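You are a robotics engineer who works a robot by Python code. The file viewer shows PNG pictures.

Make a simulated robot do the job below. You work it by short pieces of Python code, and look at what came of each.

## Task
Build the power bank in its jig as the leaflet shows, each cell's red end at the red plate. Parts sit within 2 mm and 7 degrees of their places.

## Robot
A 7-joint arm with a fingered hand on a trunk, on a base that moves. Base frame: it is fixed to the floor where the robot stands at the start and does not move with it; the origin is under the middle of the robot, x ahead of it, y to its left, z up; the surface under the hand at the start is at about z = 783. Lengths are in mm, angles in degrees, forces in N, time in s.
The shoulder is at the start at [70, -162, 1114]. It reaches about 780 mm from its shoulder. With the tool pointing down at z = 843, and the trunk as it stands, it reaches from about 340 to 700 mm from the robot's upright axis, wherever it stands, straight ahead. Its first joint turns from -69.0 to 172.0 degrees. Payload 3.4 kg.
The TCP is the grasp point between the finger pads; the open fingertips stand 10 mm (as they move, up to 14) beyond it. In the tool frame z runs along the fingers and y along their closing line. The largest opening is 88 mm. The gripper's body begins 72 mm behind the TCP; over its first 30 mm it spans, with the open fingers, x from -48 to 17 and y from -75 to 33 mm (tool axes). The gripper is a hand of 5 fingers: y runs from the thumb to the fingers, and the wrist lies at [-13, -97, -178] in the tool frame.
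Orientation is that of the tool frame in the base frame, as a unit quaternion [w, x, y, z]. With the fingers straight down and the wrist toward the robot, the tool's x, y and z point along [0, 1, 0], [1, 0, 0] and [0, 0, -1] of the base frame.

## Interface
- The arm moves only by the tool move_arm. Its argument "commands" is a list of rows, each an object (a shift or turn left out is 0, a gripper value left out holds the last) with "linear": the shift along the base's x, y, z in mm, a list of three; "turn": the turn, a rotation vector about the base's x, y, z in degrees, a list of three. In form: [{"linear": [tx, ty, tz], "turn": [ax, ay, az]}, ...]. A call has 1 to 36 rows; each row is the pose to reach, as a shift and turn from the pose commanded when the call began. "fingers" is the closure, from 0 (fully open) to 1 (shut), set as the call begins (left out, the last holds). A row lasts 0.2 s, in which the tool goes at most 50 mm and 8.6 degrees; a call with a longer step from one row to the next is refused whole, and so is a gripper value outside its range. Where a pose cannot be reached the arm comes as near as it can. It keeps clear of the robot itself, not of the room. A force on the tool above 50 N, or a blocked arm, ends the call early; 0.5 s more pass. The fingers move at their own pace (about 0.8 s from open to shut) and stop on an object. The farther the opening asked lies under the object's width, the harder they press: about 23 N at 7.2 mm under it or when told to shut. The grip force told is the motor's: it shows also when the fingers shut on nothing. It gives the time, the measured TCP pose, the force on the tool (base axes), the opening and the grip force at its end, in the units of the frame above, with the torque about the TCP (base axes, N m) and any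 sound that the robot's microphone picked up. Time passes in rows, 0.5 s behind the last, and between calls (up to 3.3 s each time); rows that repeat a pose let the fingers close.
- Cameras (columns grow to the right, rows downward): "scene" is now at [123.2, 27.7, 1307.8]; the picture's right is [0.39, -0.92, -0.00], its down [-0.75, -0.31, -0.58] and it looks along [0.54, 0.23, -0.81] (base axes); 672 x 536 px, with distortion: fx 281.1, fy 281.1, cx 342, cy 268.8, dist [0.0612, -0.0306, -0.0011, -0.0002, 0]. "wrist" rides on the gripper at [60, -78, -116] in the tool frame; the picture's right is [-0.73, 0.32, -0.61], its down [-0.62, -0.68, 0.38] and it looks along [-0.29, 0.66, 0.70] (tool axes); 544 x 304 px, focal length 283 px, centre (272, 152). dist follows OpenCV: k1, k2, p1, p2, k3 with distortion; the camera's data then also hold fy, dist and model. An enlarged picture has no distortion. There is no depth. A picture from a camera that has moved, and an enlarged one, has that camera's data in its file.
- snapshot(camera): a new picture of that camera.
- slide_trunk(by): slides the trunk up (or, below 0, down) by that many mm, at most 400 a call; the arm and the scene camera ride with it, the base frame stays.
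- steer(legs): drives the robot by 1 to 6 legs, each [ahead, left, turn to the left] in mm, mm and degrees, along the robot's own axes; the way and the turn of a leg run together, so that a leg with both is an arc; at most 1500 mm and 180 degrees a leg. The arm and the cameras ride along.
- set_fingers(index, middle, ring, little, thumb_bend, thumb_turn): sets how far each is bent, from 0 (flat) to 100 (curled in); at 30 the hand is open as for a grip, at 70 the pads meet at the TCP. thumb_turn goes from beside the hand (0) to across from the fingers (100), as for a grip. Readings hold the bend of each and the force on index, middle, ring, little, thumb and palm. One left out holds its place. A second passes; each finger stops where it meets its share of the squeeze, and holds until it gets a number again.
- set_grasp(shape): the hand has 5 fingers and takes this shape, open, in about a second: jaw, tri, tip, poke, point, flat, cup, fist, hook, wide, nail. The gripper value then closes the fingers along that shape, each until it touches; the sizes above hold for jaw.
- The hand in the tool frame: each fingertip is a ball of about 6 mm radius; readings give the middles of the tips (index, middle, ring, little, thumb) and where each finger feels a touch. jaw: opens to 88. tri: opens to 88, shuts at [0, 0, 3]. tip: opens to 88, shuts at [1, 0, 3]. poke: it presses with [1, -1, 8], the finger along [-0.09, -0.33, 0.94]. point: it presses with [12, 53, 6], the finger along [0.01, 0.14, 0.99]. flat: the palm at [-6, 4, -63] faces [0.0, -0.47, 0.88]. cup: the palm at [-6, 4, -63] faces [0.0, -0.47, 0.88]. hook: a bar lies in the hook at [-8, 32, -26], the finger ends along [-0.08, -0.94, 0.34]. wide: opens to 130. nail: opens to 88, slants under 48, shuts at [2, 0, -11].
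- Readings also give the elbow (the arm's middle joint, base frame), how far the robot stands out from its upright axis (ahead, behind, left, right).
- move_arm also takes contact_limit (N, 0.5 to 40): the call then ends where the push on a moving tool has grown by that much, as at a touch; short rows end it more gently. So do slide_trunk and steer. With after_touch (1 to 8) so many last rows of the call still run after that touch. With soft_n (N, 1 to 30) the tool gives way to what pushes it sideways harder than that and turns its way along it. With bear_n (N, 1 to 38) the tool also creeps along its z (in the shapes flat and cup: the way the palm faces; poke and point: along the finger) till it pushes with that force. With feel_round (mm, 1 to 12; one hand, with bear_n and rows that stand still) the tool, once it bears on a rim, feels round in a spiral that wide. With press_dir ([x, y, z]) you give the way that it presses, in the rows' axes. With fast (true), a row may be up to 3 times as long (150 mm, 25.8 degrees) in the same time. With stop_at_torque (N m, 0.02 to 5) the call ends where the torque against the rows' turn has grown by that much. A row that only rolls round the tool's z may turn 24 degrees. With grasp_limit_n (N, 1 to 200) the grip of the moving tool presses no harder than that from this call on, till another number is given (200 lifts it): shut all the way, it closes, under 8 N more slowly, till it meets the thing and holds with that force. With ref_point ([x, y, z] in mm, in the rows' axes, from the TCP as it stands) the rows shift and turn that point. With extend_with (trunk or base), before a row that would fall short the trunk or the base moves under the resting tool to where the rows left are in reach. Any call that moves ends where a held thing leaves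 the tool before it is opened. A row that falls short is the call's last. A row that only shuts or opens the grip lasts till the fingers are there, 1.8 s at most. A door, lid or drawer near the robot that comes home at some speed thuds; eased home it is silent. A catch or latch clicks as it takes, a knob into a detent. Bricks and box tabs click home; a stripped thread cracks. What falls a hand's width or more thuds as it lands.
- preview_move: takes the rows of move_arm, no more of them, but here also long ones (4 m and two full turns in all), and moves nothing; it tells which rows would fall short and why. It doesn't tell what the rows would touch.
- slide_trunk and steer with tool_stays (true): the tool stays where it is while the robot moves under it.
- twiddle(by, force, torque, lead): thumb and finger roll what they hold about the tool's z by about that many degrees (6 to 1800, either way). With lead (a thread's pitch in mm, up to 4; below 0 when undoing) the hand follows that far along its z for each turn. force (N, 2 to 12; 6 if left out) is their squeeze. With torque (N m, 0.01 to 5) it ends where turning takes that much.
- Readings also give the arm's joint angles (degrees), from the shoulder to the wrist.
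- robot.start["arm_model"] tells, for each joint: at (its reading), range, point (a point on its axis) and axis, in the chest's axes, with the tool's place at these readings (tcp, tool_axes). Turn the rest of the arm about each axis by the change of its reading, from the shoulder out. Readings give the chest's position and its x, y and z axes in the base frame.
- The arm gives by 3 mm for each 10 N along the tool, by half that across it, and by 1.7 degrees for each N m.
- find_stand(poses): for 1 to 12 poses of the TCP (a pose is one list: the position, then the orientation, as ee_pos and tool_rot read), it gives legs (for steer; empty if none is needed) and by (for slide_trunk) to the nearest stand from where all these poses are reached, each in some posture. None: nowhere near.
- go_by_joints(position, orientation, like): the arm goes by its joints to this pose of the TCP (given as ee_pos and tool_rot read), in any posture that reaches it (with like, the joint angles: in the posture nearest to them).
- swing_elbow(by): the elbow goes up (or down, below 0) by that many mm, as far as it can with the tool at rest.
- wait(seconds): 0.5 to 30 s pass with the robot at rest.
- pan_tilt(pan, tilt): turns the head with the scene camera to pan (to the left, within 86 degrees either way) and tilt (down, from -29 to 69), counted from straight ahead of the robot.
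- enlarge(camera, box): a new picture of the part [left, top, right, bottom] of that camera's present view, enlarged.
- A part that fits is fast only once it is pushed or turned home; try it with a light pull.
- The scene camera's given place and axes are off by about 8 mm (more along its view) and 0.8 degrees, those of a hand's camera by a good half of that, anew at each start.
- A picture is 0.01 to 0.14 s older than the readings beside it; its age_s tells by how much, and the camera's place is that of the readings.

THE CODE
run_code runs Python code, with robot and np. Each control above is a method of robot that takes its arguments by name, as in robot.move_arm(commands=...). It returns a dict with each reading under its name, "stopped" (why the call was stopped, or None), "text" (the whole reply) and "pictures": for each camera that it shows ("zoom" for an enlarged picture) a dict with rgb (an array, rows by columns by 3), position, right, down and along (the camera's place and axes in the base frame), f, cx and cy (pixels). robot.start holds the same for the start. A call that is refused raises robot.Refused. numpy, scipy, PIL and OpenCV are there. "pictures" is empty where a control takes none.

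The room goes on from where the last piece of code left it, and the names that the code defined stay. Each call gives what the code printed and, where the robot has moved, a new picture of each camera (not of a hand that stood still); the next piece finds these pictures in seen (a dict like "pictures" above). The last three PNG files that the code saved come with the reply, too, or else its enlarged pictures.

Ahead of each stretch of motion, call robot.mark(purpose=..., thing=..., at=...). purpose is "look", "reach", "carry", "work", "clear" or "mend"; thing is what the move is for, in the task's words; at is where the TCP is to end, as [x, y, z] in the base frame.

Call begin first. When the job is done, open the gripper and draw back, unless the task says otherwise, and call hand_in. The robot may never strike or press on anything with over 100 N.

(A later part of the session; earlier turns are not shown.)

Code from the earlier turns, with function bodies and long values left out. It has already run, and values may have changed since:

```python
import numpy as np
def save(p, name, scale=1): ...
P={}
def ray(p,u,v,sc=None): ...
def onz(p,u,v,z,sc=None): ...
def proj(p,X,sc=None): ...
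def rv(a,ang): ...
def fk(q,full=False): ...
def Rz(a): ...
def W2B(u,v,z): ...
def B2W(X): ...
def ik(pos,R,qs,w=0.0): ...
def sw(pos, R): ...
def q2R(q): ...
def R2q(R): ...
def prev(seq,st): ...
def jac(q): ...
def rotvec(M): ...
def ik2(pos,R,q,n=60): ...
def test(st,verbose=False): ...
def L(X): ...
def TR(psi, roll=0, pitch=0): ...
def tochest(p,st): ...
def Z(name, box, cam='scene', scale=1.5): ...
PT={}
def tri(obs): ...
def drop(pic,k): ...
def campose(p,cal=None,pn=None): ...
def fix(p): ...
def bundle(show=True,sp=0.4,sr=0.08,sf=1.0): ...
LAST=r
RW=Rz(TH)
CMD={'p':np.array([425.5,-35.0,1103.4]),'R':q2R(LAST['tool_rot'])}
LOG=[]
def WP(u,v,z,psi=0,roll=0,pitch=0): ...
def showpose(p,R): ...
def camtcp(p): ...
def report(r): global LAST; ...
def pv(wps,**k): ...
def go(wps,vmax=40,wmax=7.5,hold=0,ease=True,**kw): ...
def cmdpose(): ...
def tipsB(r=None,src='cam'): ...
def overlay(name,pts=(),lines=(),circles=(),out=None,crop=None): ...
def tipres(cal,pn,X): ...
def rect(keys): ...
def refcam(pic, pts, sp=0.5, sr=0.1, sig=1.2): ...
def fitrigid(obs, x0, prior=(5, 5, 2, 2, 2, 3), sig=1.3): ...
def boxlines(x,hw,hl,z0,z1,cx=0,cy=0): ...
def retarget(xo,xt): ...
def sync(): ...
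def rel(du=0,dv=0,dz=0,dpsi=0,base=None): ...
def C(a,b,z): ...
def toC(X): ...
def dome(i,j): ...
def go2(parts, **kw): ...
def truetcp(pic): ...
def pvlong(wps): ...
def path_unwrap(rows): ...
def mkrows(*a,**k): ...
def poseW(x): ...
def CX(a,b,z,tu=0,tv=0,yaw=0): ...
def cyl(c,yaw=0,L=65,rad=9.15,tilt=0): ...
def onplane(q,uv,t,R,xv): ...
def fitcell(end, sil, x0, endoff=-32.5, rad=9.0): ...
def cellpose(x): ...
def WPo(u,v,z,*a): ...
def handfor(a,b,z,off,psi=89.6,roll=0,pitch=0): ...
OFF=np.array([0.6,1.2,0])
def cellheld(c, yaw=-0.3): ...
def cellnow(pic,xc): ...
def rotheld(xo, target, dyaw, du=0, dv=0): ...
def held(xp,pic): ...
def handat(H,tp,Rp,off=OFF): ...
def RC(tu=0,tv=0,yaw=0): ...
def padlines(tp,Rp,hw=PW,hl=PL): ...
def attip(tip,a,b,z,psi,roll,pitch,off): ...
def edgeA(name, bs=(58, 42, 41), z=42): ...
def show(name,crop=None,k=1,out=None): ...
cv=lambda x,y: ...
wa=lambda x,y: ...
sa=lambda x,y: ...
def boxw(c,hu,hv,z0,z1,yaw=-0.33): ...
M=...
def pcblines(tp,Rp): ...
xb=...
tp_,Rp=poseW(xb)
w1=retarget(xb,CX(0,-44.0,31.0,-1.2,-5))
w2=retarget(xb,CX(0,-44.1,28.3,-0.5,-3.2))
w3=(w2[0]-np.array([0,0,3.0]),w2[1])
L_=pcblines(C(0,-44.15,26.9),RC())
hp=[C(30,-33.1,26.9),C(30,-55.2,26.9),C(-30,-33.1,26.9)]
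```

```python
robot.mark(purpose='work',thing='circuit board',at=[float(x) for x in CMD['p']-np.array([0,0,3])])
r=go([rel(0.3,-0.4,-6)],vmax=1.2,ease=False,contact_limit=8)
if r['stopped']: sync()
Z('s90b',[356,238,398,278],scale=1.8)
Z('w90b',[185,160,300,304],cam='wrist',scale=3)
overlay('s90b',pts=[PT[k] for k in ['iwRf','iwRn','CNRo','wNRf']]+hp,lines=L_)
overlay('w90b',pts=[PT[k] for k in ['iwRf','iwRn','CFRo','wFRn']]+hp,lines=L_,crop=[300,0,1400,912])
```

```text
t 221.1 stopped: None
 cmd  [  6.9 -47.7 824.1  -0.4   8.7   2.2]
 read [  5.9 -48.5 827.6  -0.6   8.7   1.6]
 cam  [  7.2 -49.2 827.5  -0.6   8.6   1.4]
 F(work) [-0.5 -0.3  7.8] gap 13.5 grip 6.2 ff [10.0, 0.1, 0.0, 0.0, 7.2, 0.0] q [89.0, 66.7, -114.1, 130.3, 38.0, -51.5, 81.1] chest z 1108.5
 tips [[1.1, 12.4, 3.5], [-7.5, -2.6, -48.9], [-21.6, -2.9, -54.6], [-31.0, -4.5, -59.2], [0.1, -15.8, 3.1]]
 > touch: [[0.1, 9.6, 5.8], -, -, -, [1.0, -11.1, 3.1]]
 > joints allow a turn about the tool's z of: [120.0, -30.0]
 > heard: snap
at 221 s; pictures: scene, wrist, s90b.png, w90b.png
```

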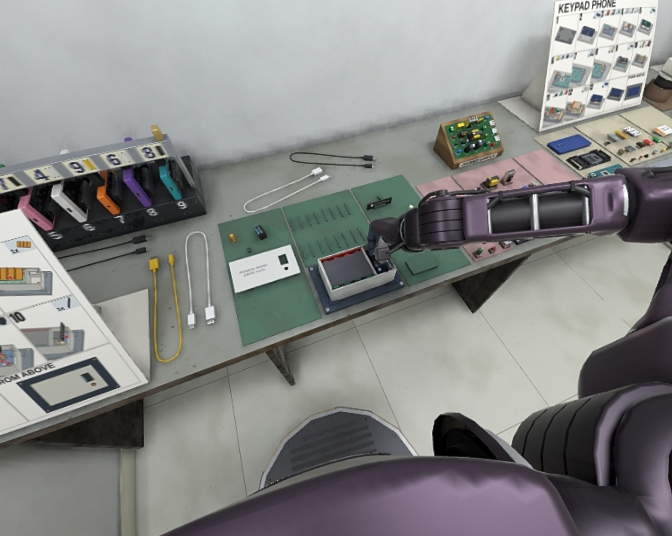

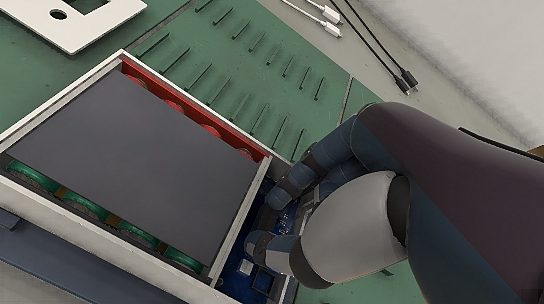

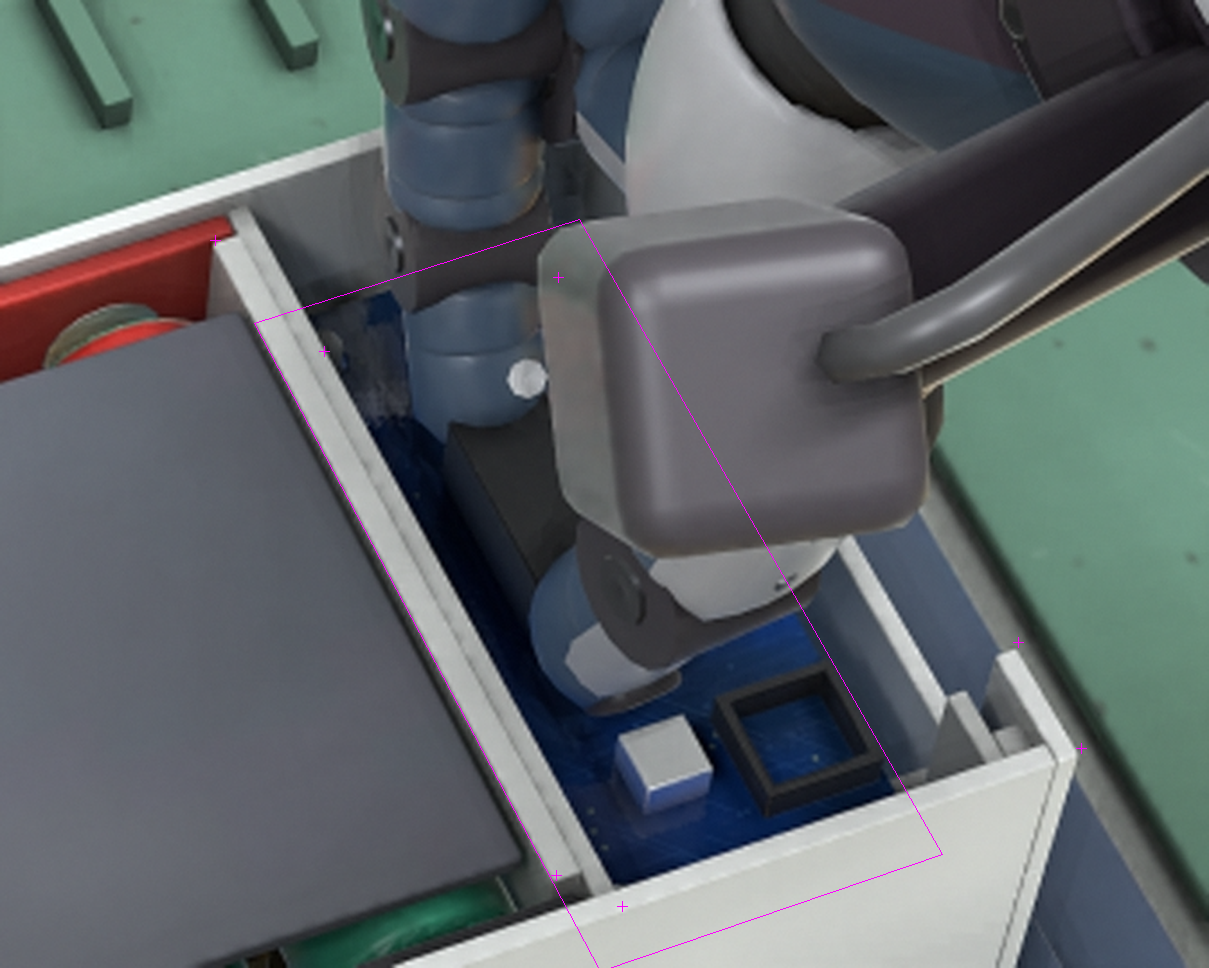

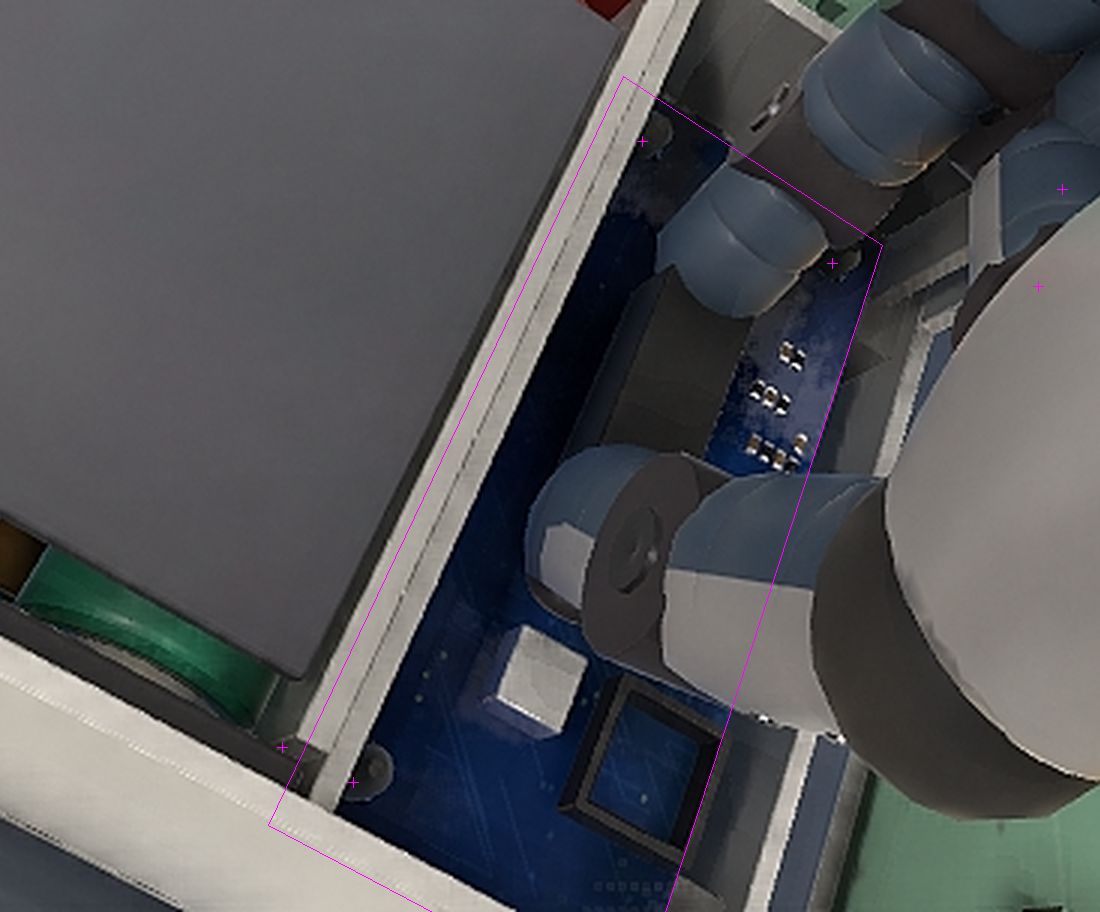

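```python
Z('s91a',[218,215,278,252],scale=2)
Z('s91b',[398,196,424,217],scale=1.5)
Z('s91c',[0,325,40,368],scale=1.5)
```

```text
at 221 s; pictures: s91a.png, s91b.png, s91c.png
```

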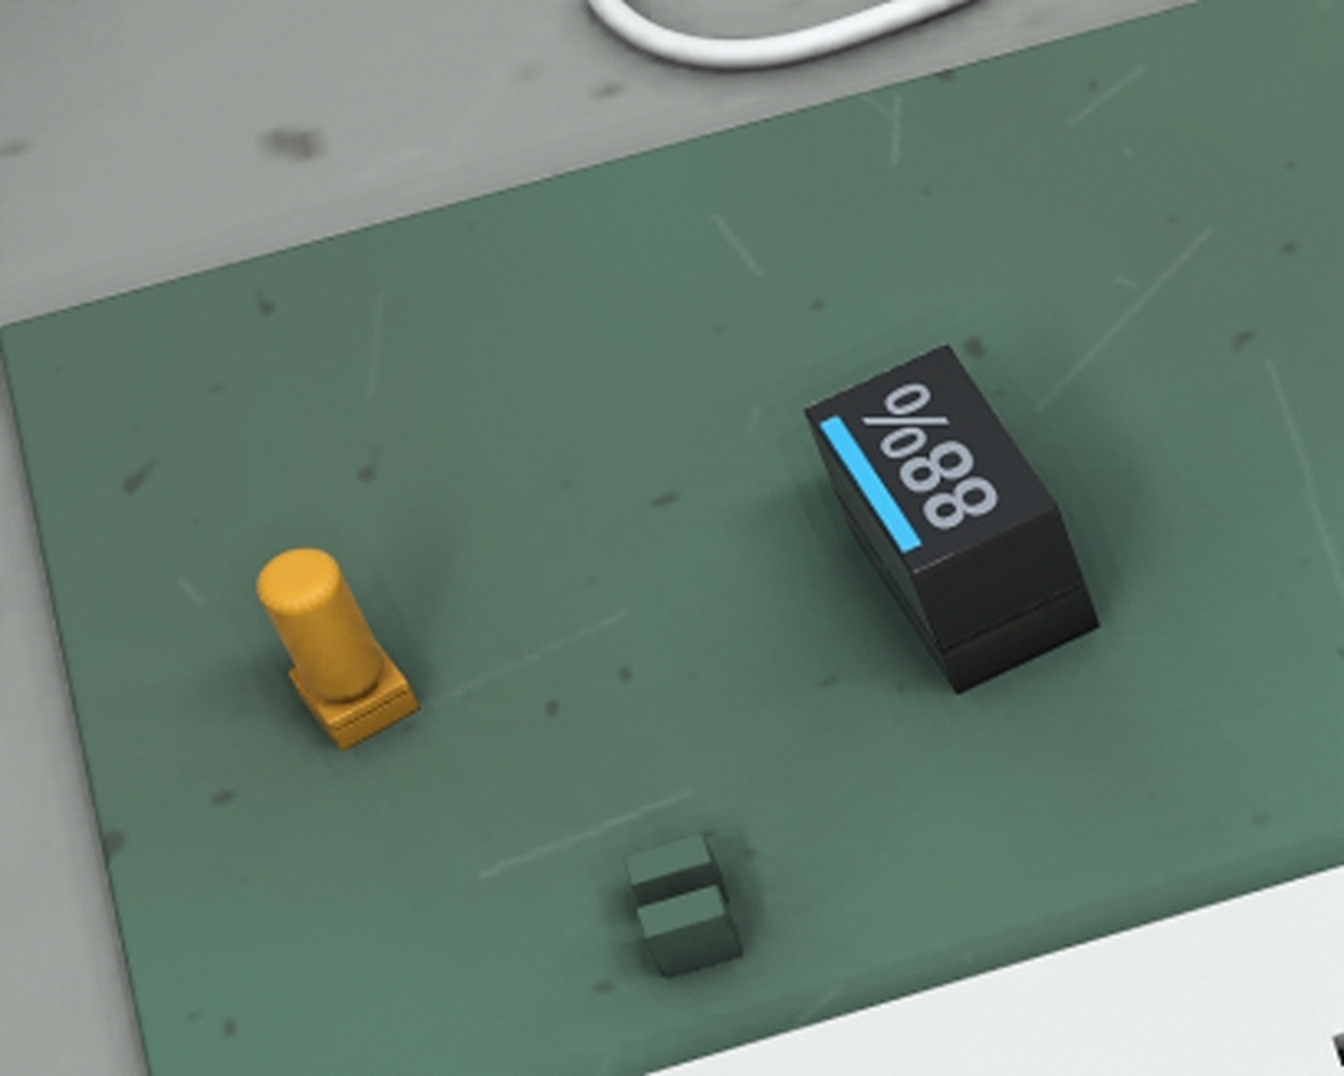

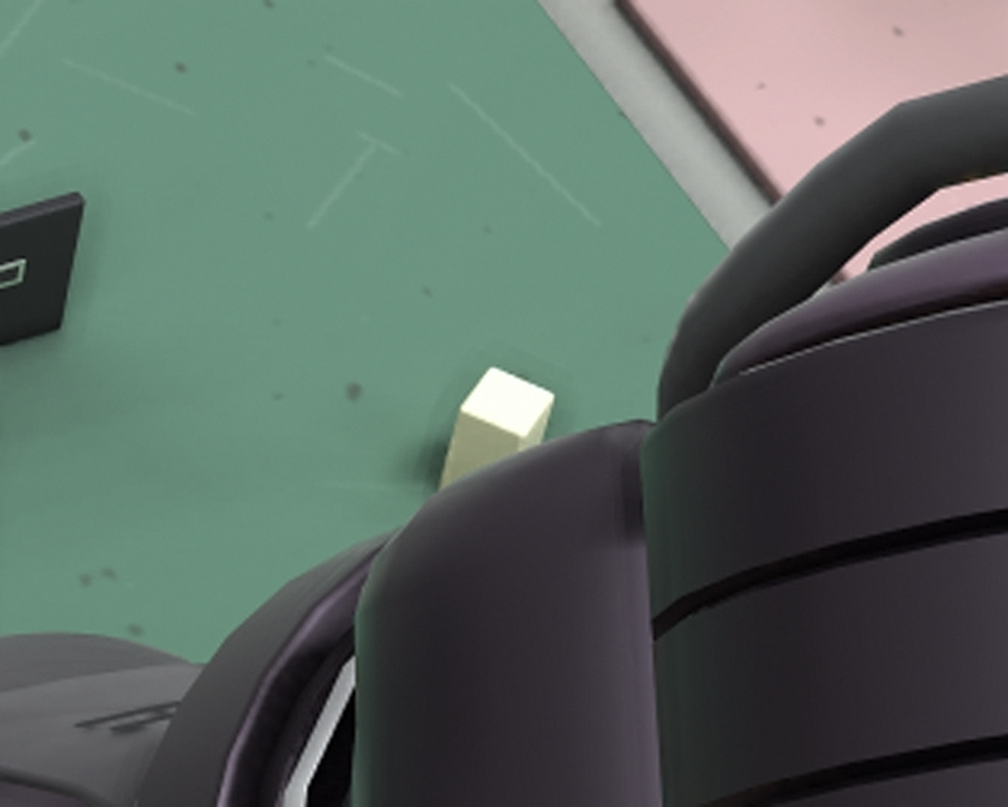

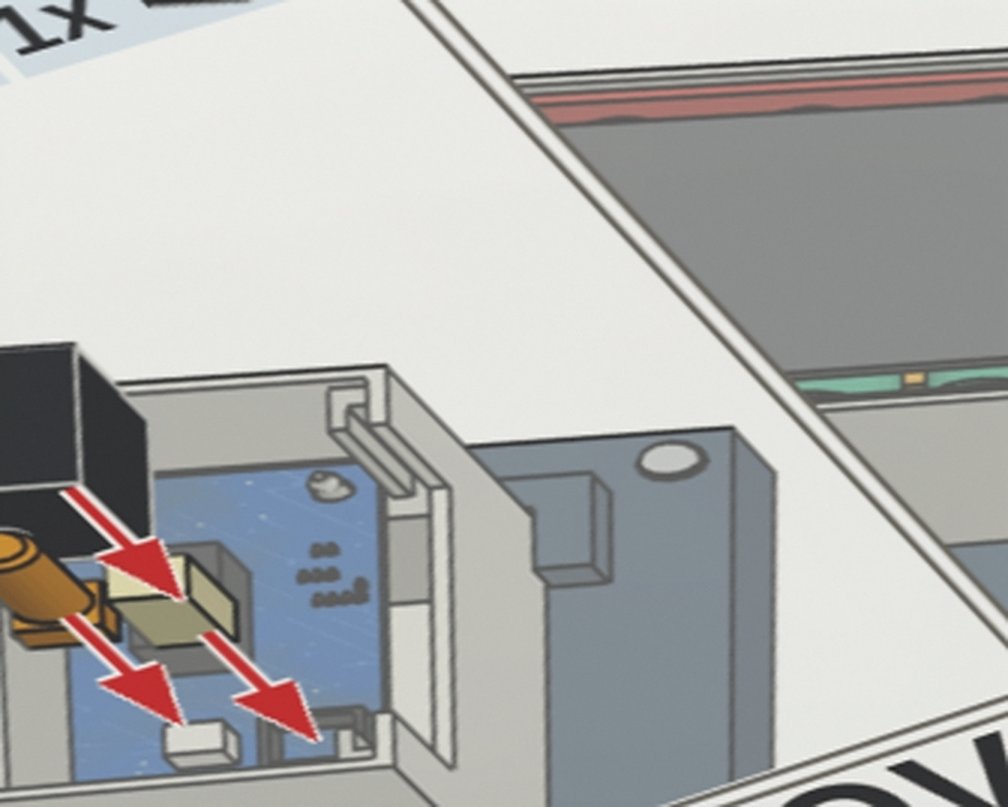

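```python
refcam('s82a',{'hFL':(330,372),'hNL':(561,683)})
refcam('w82a',{'hFL':(553,243),'hNL':(401,581)})
q=fix(P['s82a']); qw=fix(P['w82a'])
pairs={'far':((119,172),(560,39)),'right':((167,194),(596,44)),'near':((143,226),(600,77)),'left':((94,204),(565,73))}
for k,(a,b) in pairs.items(): print(k,B2W(onz(q,*a,795)),B2W(onz(qw,*b,795)))
print('bottom',B2W(onz(q,80,267,782.1)),B2W(onz(q,123,289,782.1)),[B2W(onz(qw,*b,782.1)) for b in [(527,69),(531,100),(563,106)]])
q=fix(P['s91a'])
print('display bottom',[B2W(onz(q,*b,782.1)) for b in [(960,693),(1099,626),(846,518)]])
for z in (800,801,802): print(z,[B2W(onz(q,*b,z)) for b in [(914,573),(1058,505),(948,344),(804,409)]])
print('seam',[B2W(onz(q,*b,789)) for b in [(944,651),(1084,584)]])
print('button bottom',[B2W(onz(q,*b,782.1)) for b in [(342,750),(420,709)]])
for z in (786,786.5,787): print(z,[B2W(onz(q,*b,z)) for b in [(328,722),(407,683),(289,673)]])
for z in (801,802,803): print(z,B2W(onz(q,297,579,z)),B2W(onz(q,257,588,z)),B2W(onz(q,337,570,z)))
print(B2W(PT['btn']),B2W(PT['led']),B2W(PT['dFL']),B2W(PT['dFR']))
```

```text
refcam ('scene', 122) [ 0.09 -0.05  0.02 -0.02 -0.03  0.  ] before [ 0.5 -3.9 -0.4 -4.4] after [ 0.4  0.3 -0.4 -0.3]
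refcam ('wrist', 122) [-0.28 -0.34  0.11 -0.04  0.02 -0.03] before [2.6 2.8 2.7 3.6] after [ 0.3  0.2 -0.   0.1]
far [ 135.  -208.8  795. ] [ 129.4 -202.   795. ]
right [ 128.6 -213.   795. ] [ 135.2 -209.   795. ]
near [ 124.4 -206.8  795. ] [ 128.8 -212.8  795. ]
left [ 130.7 -202.5  795. ] [ 123.3 -206.   795. ]
bottom [ 130.9 -203.2  782.1] [ 124.8 -206.8  782.1] [array([ 130.2, -202.8,  782.1]), array([ 124.4, -206.6,  782.1]), array([ 128.8, -213.3,  782.1])]
display bottom [array([171.6, 156. , 782.1]), array([174.9, 140.8, 782.1]), array([198.7, 161.7, 782.1])]
800 [array([172.5, 156. , 800. ]), array([175.8, 140.7, 800. ]), array([200.9, 146.1, 800. ]), array([197.7, 161.6, 800. ])]
801 [array([171.6, 155.9, 801. ]), array([174.9, 140.7, 801. ]), array([199.9, 146.1, 801. ]), array([196.7, 161.5, 801. ])]
802 [array([170.6, 155.9, 802. ]), array([174. , 140.7, 802. ]), array([198.9, 146.1, 802. ]), array([195.7, 161.5, 802. ])]
seam [array([171.4, 155.9, 789. ]), array([174.7, 140.9, 789. ])]
button bottom [array([187.4, 215.4, 782.1]), array([189.8, 207.1, 782.1])]
786 [array([188. , 215.4, 786. ]), array([190. , 207.2, 786. ]), array([195.7, 218. , 786. ])]
786.5 [array([187.5, 215.3, 786.5]), array([189.6, 207.1, 786.5]), array([195.3, 217.9, 786.5])]
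787 [array([187.1, 215.3, 787. ]), array([189.1, 207. , 787. ]), array([194.8, 217.8, 787. ])]
801 [193.4 212.7 801. ] [193.7 216.5 801. ] [193.1 208.8 801. ]
802 [192.4 212.5 802. ] [192.7 216.4 802. ] [192.1 208.7 802. ]
803 [191.5 212.4 803. ] [191.8 216.2 803. ] [191.1 208.5 803. ]
[192.5 211.7 802.4] [ 129.5 -207.5  794.8] [197.1 160.7 801.1] [200.4 145.5 800.7]
at 221 s; pictures: none, as the robot has not moved
```

```python
LED=np.array([129.7,-207.8,794.9])
so=B2W(C(-20.6,-53.65,39))
for psi,rl in [(124,0),(124,-6),(124,6),(34,0)]:
    w=[rel(0,0,30),WPo(60,-130,870,psi*0.45,3,0),WPo(120,-200,835,psi*0.92,rl,-4),WPo(LED[0],LED[1],812,psi,rl,-4),WPo(LED[0],LED[1],795,psi,rl,-4),WPo(LED[0],LED[1],830,psi,rl,-4),WPo(40,-110,865,(psi+90)/2,rl,-4),WPo(so[0],so[1],850,89.6,rl,-4),WPo(so[0],so[1],830,89.6,rl,-4)]
    print(psi,rl); pvlong(w)
```

```text
124 0
would fall short: row 3, 4, 5, 6, 7 (row 3: joint 5, 6 at its end (1 is at the shoulder); short by 38.0 mm and 23.0 degrees; another posture of the arm reaches the last pose; with extend_with the robot looks for a place from which the rows are in reach)
124 -6
would fall short: row 3, 4, 5, 6, 7 (row 3: joint 5, 6 at its end (1 is at the shoulder); short by 33.0 mm and 19.0 degrees; another posture of the arm reaches the last pose; with extend_with the robot looks for a place from which the rows are in reach)
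124 6
would fall short: row 3, 4, 5, 6, 7 (row 3: joint 5, 6 at its end (1 is at the shoulder); short by 43.0 mm and 25.0 degrees; another posture of the arm reaches the last pose; with extend_with the robot looks for a place from which the rows are in reach)
34 0
every row is in reach
at 221 s; pictures: scene, wrist
```

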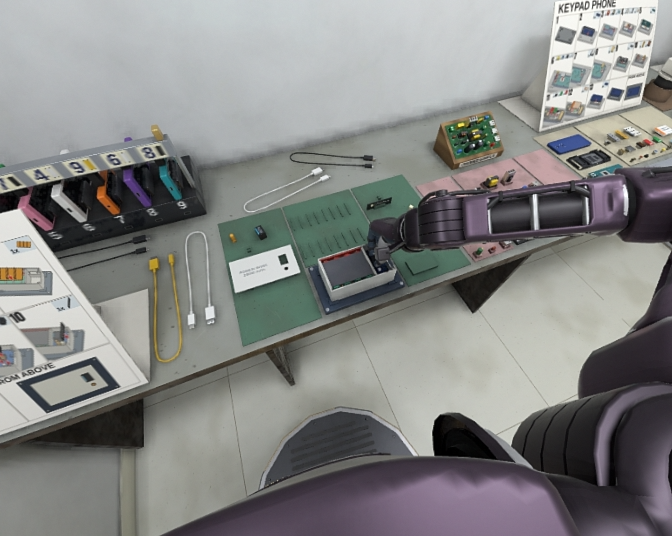

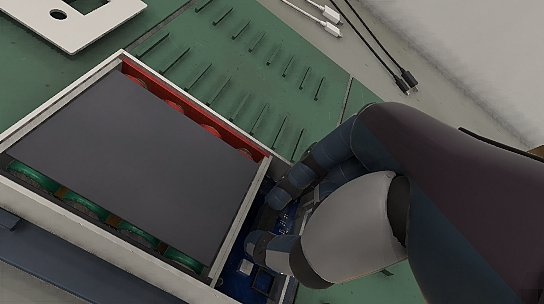

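```python
for rl in (0,-6,6):
    psi=-56
    w=[rel(0,0,30),WPo(60,-130,870,psi*0.45,3,0),WPo(120,-200,835,psi*0.92,rl,-4),WPo(LED[0],LED[1],812,psi,rl,-4),WPo(LED[0],LED[1],795,psi,rl,-4),WPo(LED[0],LED[1],830,psi,rl,-4),WPo(40,-110,865,(psi-90)/2,rl,-4),WPo(so[0],so[1],850,-90.4,rl,-4),WPo(so[0],so[1],830,-90.4,rl,-4)]
    print(psi,rl); pvlong(w)
```

```text
-56 0
would fall short: row 8, 9 (row 8: joint 3, 7 at its end (1 is at the shoulder); short by 12.0 mm and 2.0 degrees; another posture of the arm reaches the last pose; with extend_with the robot looks for a place from which the rows are in reach)
-56 -6
every row is in reach
-56 6
would fall short: row 8, 9 (row 8: joint 3, 6, 7 at its end (1 is at the shoulder); short by 38.0 mm and 8.0 degrees; another posture of the arm reaches the last pose; with extend_with the robot looks for a place from which the rows are in reach)
at 221 s; pictures: scene, wrist
```

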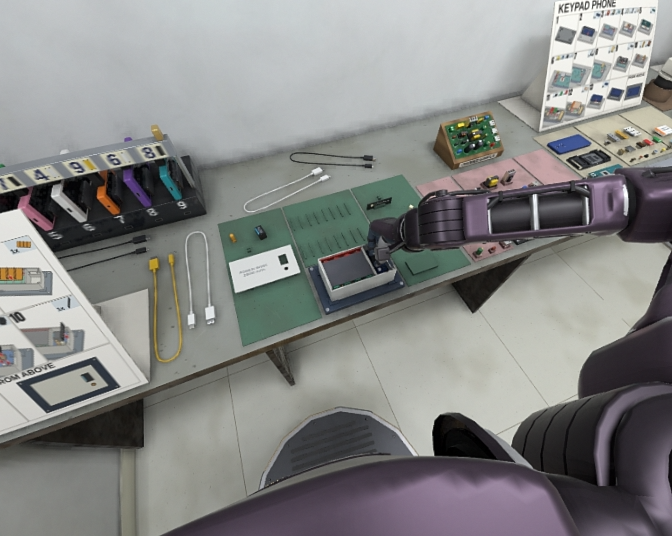

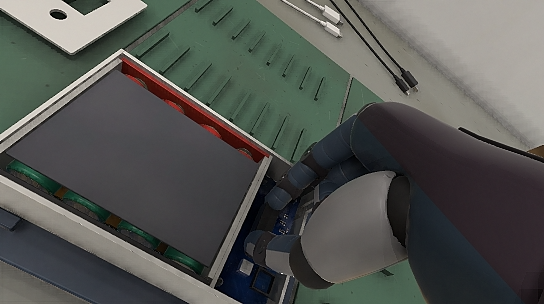

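```python
for rl in (-10,-15):
  for pit in (-4,):
    psi=-56
    w=[rel(0,0,30),WPo(60,-130,870,psi*0.45,3,0),WPo(120,-200,835,psi*0.92,rl,pit),WPo(LED[0],LED[1],812,psi,rl,pit),WPo(LED[0],LED[1],795,psi,rl,pit),WPo(LED[0],LED[1],830,psi,rl,pit),WPo(40,-110,865,(psi-90)/2,rl,pit),WPo(so[0],so[1],850,-90.4,rl,pit),WPo(so[0],so[1],830,-90.4,rl,pit)]
    for ex in [WPo(so[0]-4,so[1],828,-95,rl,pit),WPo(so[0]-4,so[1]+3,828,-92,rl+4,pit+3),WPo(so[0]-4,so[1]+3,828,-92,rl+3,pit-4)]:
        print(rl,pit); pvlong(w+[ex])
```

```text
-10 -4
every row is in reach
-10 -4
every row is in reach
-10 -4
every row is in reach
-15 -4
every row is in reach
-15 -4
every row is in reach
-15 -4
every row is in reach
at 221 s; pictures: scene, wrist
```

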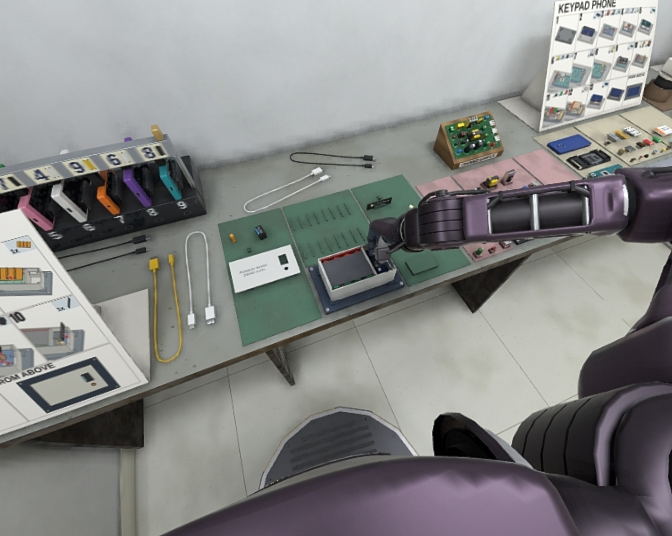

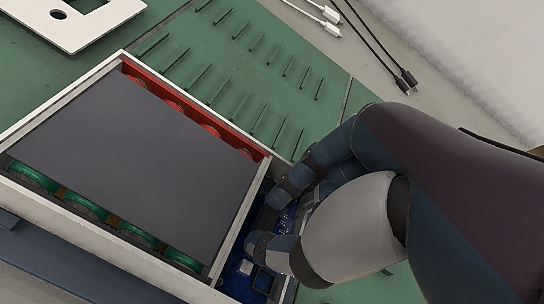

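```python
robot.mark(purpose='clear',thing='circuit board',at=[float(x) for x in CMD['p']+np.array([0,0,32])])
r=go2([([rel(0,0,4)],dict(vmax=2,ease=False,hold=1)),([rel(0,0,32)],dict(vmax=16))],fingers=0.76)
robot.mark(purpose='reach',thing='LED block',at=[float(x) for x in W2B(LED[0],LED[1],795.5)])
tipc=[0.3,-0.7,3.1]
def attipW(tip,u,v,z,psi,roll,pitch,off=OFF):
    R=RW@TR(psi,roll,pitch); return (W2B(u,v,z)-R@np.array(tip)+RW@np.array(off),R)
wps=[WPo(50,-115,868,-22,0,0),WPo(118,-196,835,-50,-9,-3),attipW(tipc,LED[0],LED[1],806,-56,-10,-3)]
r=go(wps,fingers=0.79)
t,R=LOG[-1]['cam']
Z('w92a',[190,130,340,290],cam='wrist',scale=2.0)
overlay('w92a',lines=boxw(LED,3.8,3.8,782.1,794.9,34),circles=[(t+R@np.array(LAST['fingertips'][i]),6) for i in (0,4)])
Z('s92a',[356,238,398,278],scale=1.8)
Z('s92b',[390,185,436,225],scale=1.5)
```

```text
t 223.0 stopped: None
 cmd  [  6.9 -47.7 856.1  -0.4   8.7   2.2]
 read [  7.6 -48.1 854.4  -0.7   8.7   1.9]
 cam  [  8.4 -50.2 857.1  -0.6   8.5   1.7]
 F(work) [ 0.4 -0.2  0.3] gap 19.4 grip 0.1 ff [0.0, 0.0, 0.0, 0.0, 0.0, 0.0] q [93.2, 68.1, -112.3, 132.3, 44.8, -54.0, 77.5] chest z 1109.7
 tips [[-0.6, 16.5, 3.1], [-6.9, -3.3, -41.2], [-21.1, -5.7, -47.1], [-30.2, -7.0, -53.6], [-0.1, -16.6, 3.3]]
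 > joints allow a turn about the tool's z of: [130.0, -30.0]
t 226.2 stopped: None
 cmd  [ 130.8 -206.9  809.1  -55.5  -10.    -2.9]
 read [ 130.4 -209.6  809.8  -55.3   -9.7   -3.3]
 cam  [ 131.5 -210.   809.4  -55.2   -9.7   -3.3]
 F(work) [ 0.2  0.  -0.1] gap 17.8 grip 0.1 ff [0.0, 0.1, 0.0, 0.0, 0.0, 0.1] q [92.5, 42.6, -121.0, 84.1, 53.2, -75.0, 102.0] chest z 1110.7
 tips [[-0.6, 15.0, 4.7], [-6.9, -3.0, -39.8], [-21.2, -6.2, -45.6], [-30.2, -7.2, -52.2], [-0.2, -16.0, 3.5]]
 > joints allow a turn about the tool's z of: [40.0, -60.0]
at 226 s; pictures: scene, wrist, w92a.png, s92a.png, s92b.png
```

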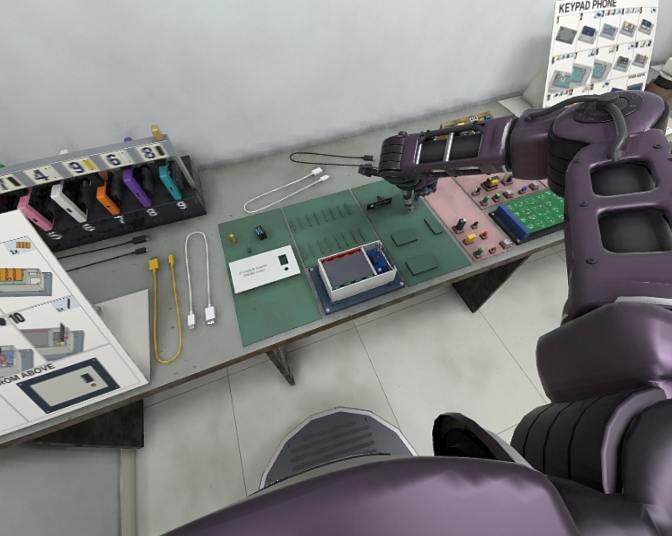

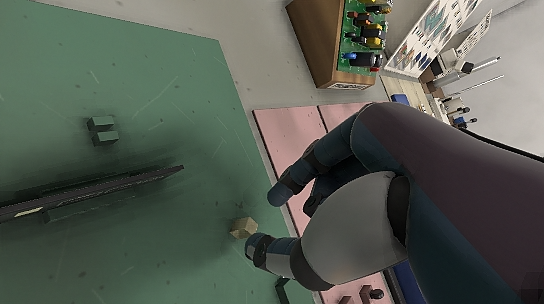

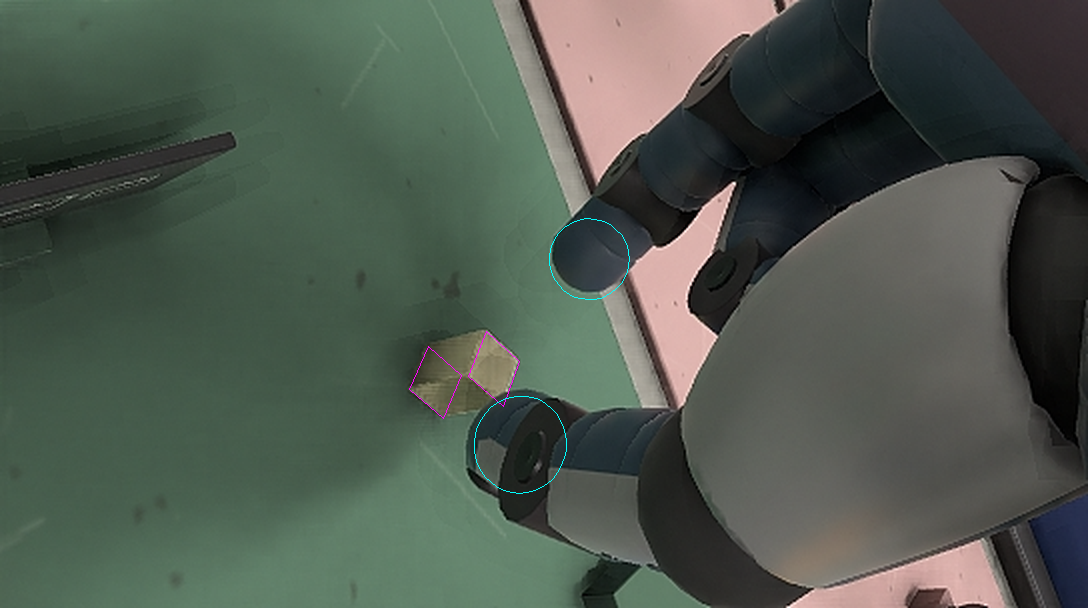

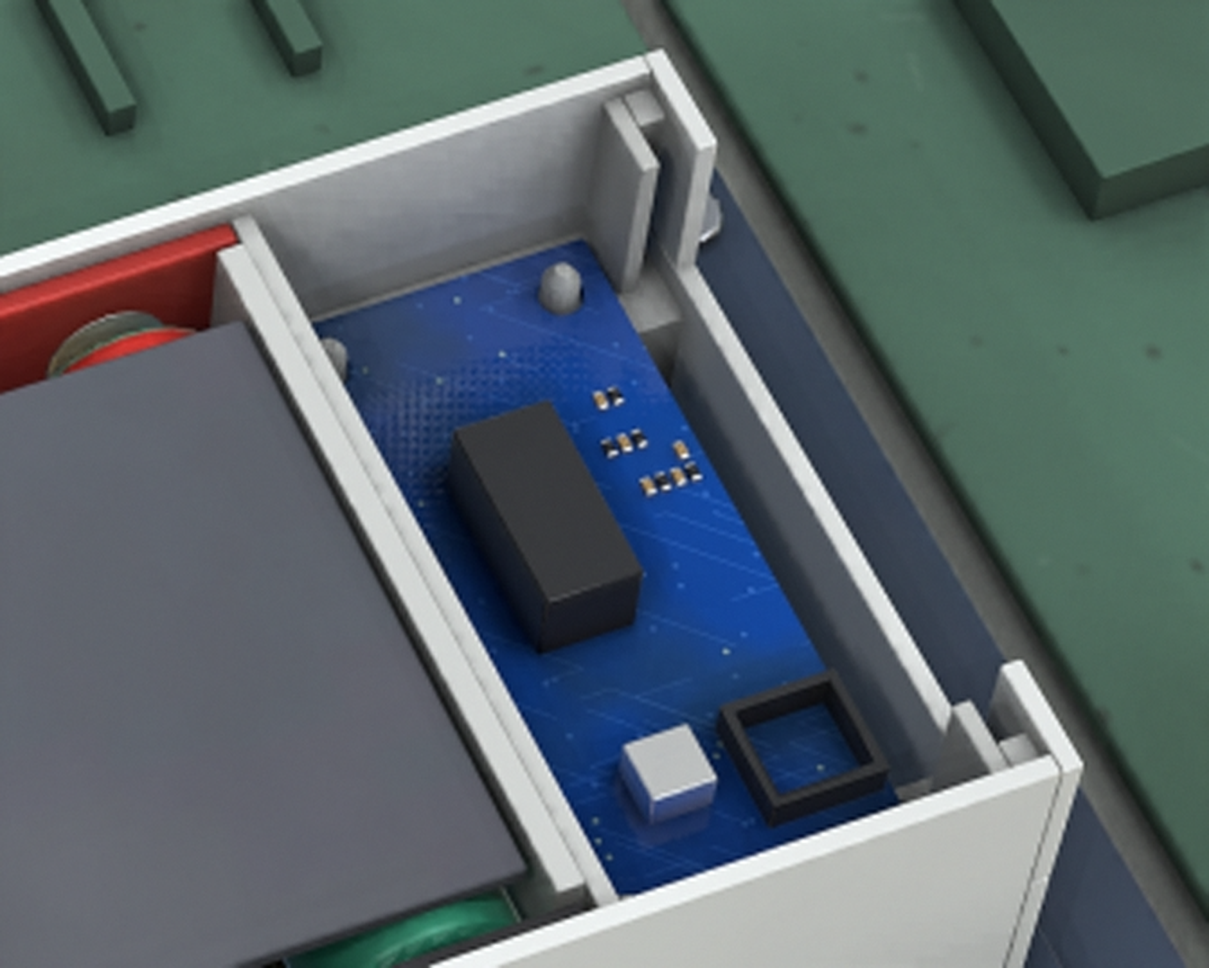

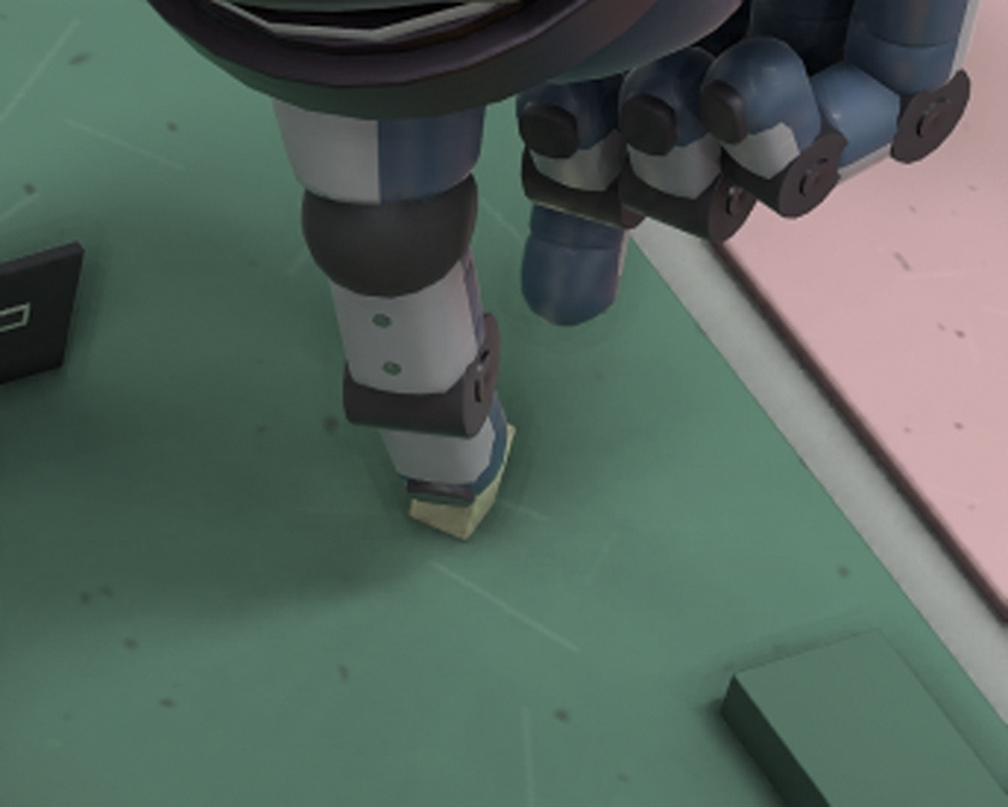

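```python
tipc=[0.4,-0.7,3.4]
d=np.array([LED[0],LED[1],792.0])-B2W(t+R@np.array(tipc)); print(d)
r=go([rel(d[0],d[1],-5,-0.6),rel(d[0],d[1],d[2],-0.6)],contact_limit=2.5)
if r['stopped']: sync()
t,R=LOG[-1]['cam']; print(B2W(t+R@np.array(tipc)))
Z('w93a',[215,150,325,270],cam='wrist',scale=2.0)
overlay('w93a',lines=boxw(LED,3.8,3.8,782.1,794.9,34),circles=[(t+R@np.array(LAST['fingertips'][i]),6) for i in (0,4)])
Z('s93b',[396,194,428,222],scale=1.5)
```

```text
[ -1.4   1.9 -14. ]
t 227.3 stopped: None
 cmd  [ 129.4 -205.   795.2  -56.1  -10.    -2.9]
 read [ 128.8 -206.9  795.3  -55.6   -9.8   -3.2]
 cam  [ 128.9 -209.   794.4  -55.8   -9.8   -3.2]
 F(work) [ 0.6 -0.2 -0.5] gap 17.8 grip 0.1 ff [0.0, 0.0, 0.0, 0.0, 0.0, 0.1] q [90.5, 41.7, -120.8, 82.9, 52.4, -74.5, 103.5] chest z 1110.7
 tips [[-0.6, 15.0, 4.7], [-6.9, -3.0, -39.8], [-21.2, -6.2, -45.6], [-30.2, -7.2, -52.2], [-0.2, -16.0, 3.5]]
 > joints allow a turn about the tool's z of: [40.0, -60.0]
[ 128.4 -208.7  791. ]
at 227 s; pictures: scene, wrist, w93a.png, s93b.png
```

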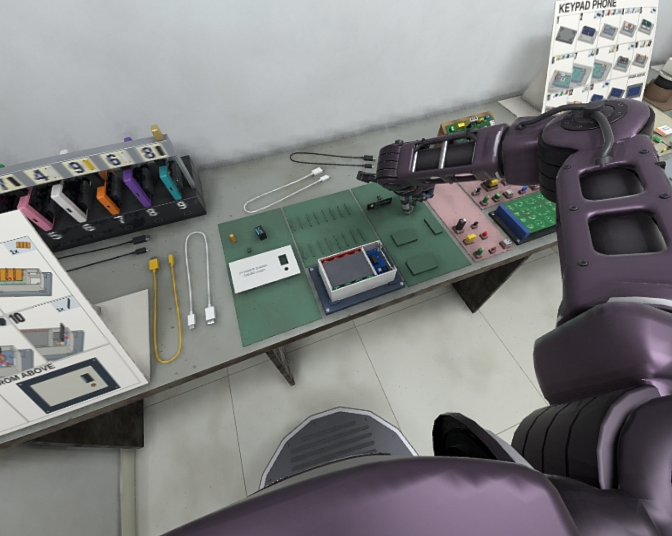

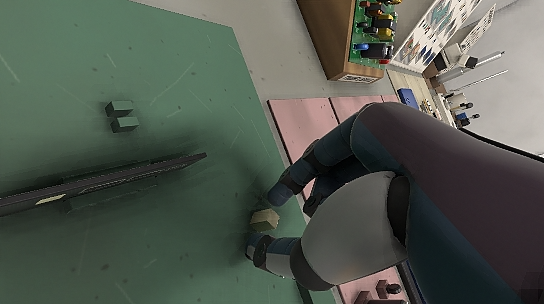

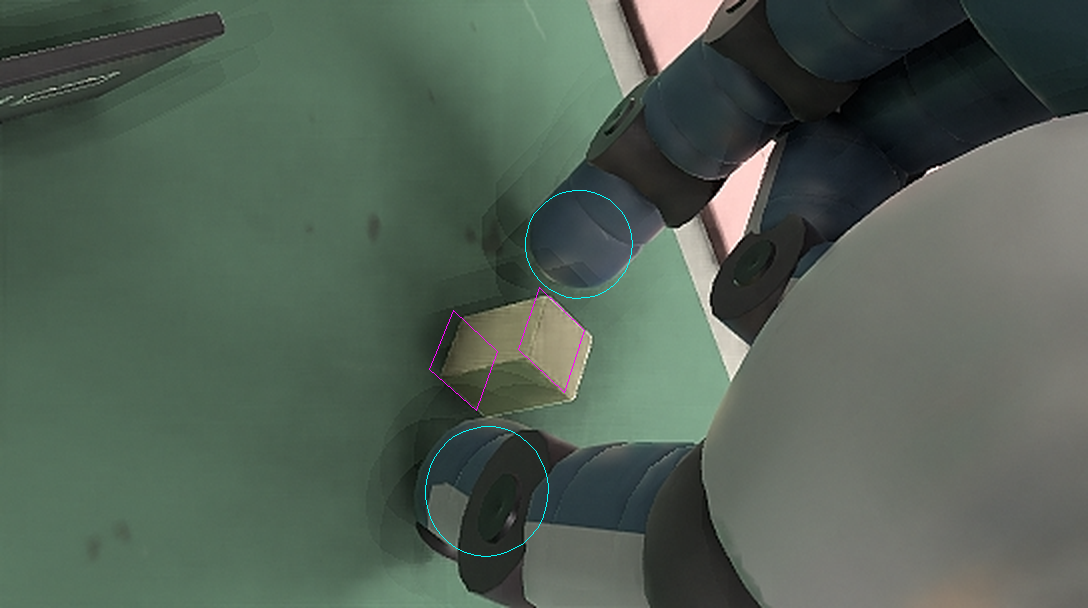

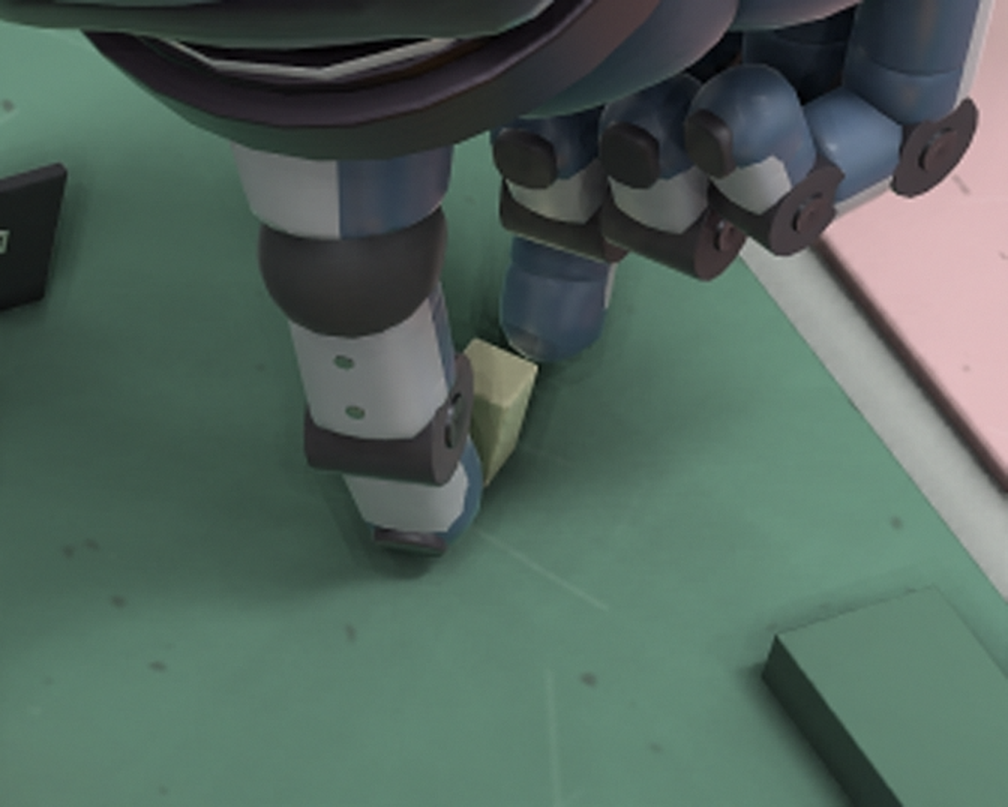

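```python
def ledc(c,yaw,z,h=3.8): return [W2B(c[0],c[1],z)+RW@Rz(yaw)@np.array([s[0]*h,s[1]*h,0]) for s in [(1,1),(1,-1),(-1,-1),(-1,1)]]
for i,X in enumerate(ledc(LED,34,794.9)): PT['L%d'%i]=X; print(i,proj(fix(P['w93a']),X),proj(fix(P['s93b']),X))
refcam('w93a',{'L1':(545,294),'L2':(592,338),'L3':(574,399),'L0':(527,355)},sp=0.8,sig=1.5)
refcam('s93b',{'L1':(477,339),'L2':(538,366),'L3':(506,404)},sig=2.5)
t,R=truetcp('w93a'); print(showpose(t,R),B2W(t+R@np.array(tipc)))
Xi=tri([(fix(P['w93a']),(578,238)),(fix(P['s93b']),(553,314))]); print(B2W(Xi),R.T@(Xi-t))
```

```text
0 [518.2 349.1] [444.1 372.5]
1 [539.8 287.7] [475.4 331.8]
2 [584.6 330.7] [537.3 359.5]
3 [565.  392.3] [506.2 400.5]
refcam ('wrist', 133) [ 0.8  -0.   -0.43  0.   -0.04  0.02] before [-5.2 -6.3 -7.4 -7.3 -9.  -6.7 -8.8 -5.9] after [ 2.3  0.1 -0.  -1.  -1.4 -0.1 -1.1  0.7]
refcam ('scene', 133) [ 0.05 -0.02  0.06 -0.03 -0.03  0.01] before [-1.6 -7.2 -0.7 -6.5  0.2 -3.5] after [-0.9 -1.6 -0.  -0.8  0.9  2.2]
[ 129.7 -208.8  793.9  -55.8   -9.8   -3.2] [ 129.3 -208.5  790.5]
[ 138.  -221.1  791.3] [ 0.5 14.6  3.4]
at 227 s; pictures: none, as the robot has not moved
```

```python
r=go([rel(0.4,0.6,1.0)],hold=5,fingers=0.98,grasp_limit_n=3.5)
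t,R=LOG[-1]['cam']
Z('w94a',[215,150,325,270],cam='wrist',scale=2.0)
overlay('w94a',lines=boxw(LED,3.8,3.8,782.1,794.9,34))
Z('s94b',[396,194,428,222],scale=1.5)
```

```text
t 228.6 stopped: None
 cmd  [ 129.8 -204.4  796.2  -56.1  -10.    -2.9]
 read [ 130.  -205.5  795.7  -55.6   -9.8   -3.2]
 cam  [ 129.9 -207.6  796.7  -55.6   -9.7   -3.3]
 F(work) [-0.6  0.7  0.6] gap 5.1 grip 3.3 ff [3.1, 0.0, 0.1, 0.1, 3.1, 0.0] q [90.6, 41.7, -120.8, 83.0, 52.5, -74.6, 103.4] chest z 1110.7
 tips [[1.2, 7.7, 2.5], [-7.6, -3.1, -45.1], [-21.2, -5.6, -51.0], [-30.1, -7.4, -55.3], [0.3, -9.0, 2.0]]
 > mean force: [0.01, -0.02, -0.39]
 > touch: [[0.5, 2.4, 2.8], -, -, -, [0.9, -4.8, 2.7]]
 > joints allow a turn about the tool's z of: [40.0, -60.0]
at 229 s; pictures: scene, wrist, w94a.png, s94b.png
```

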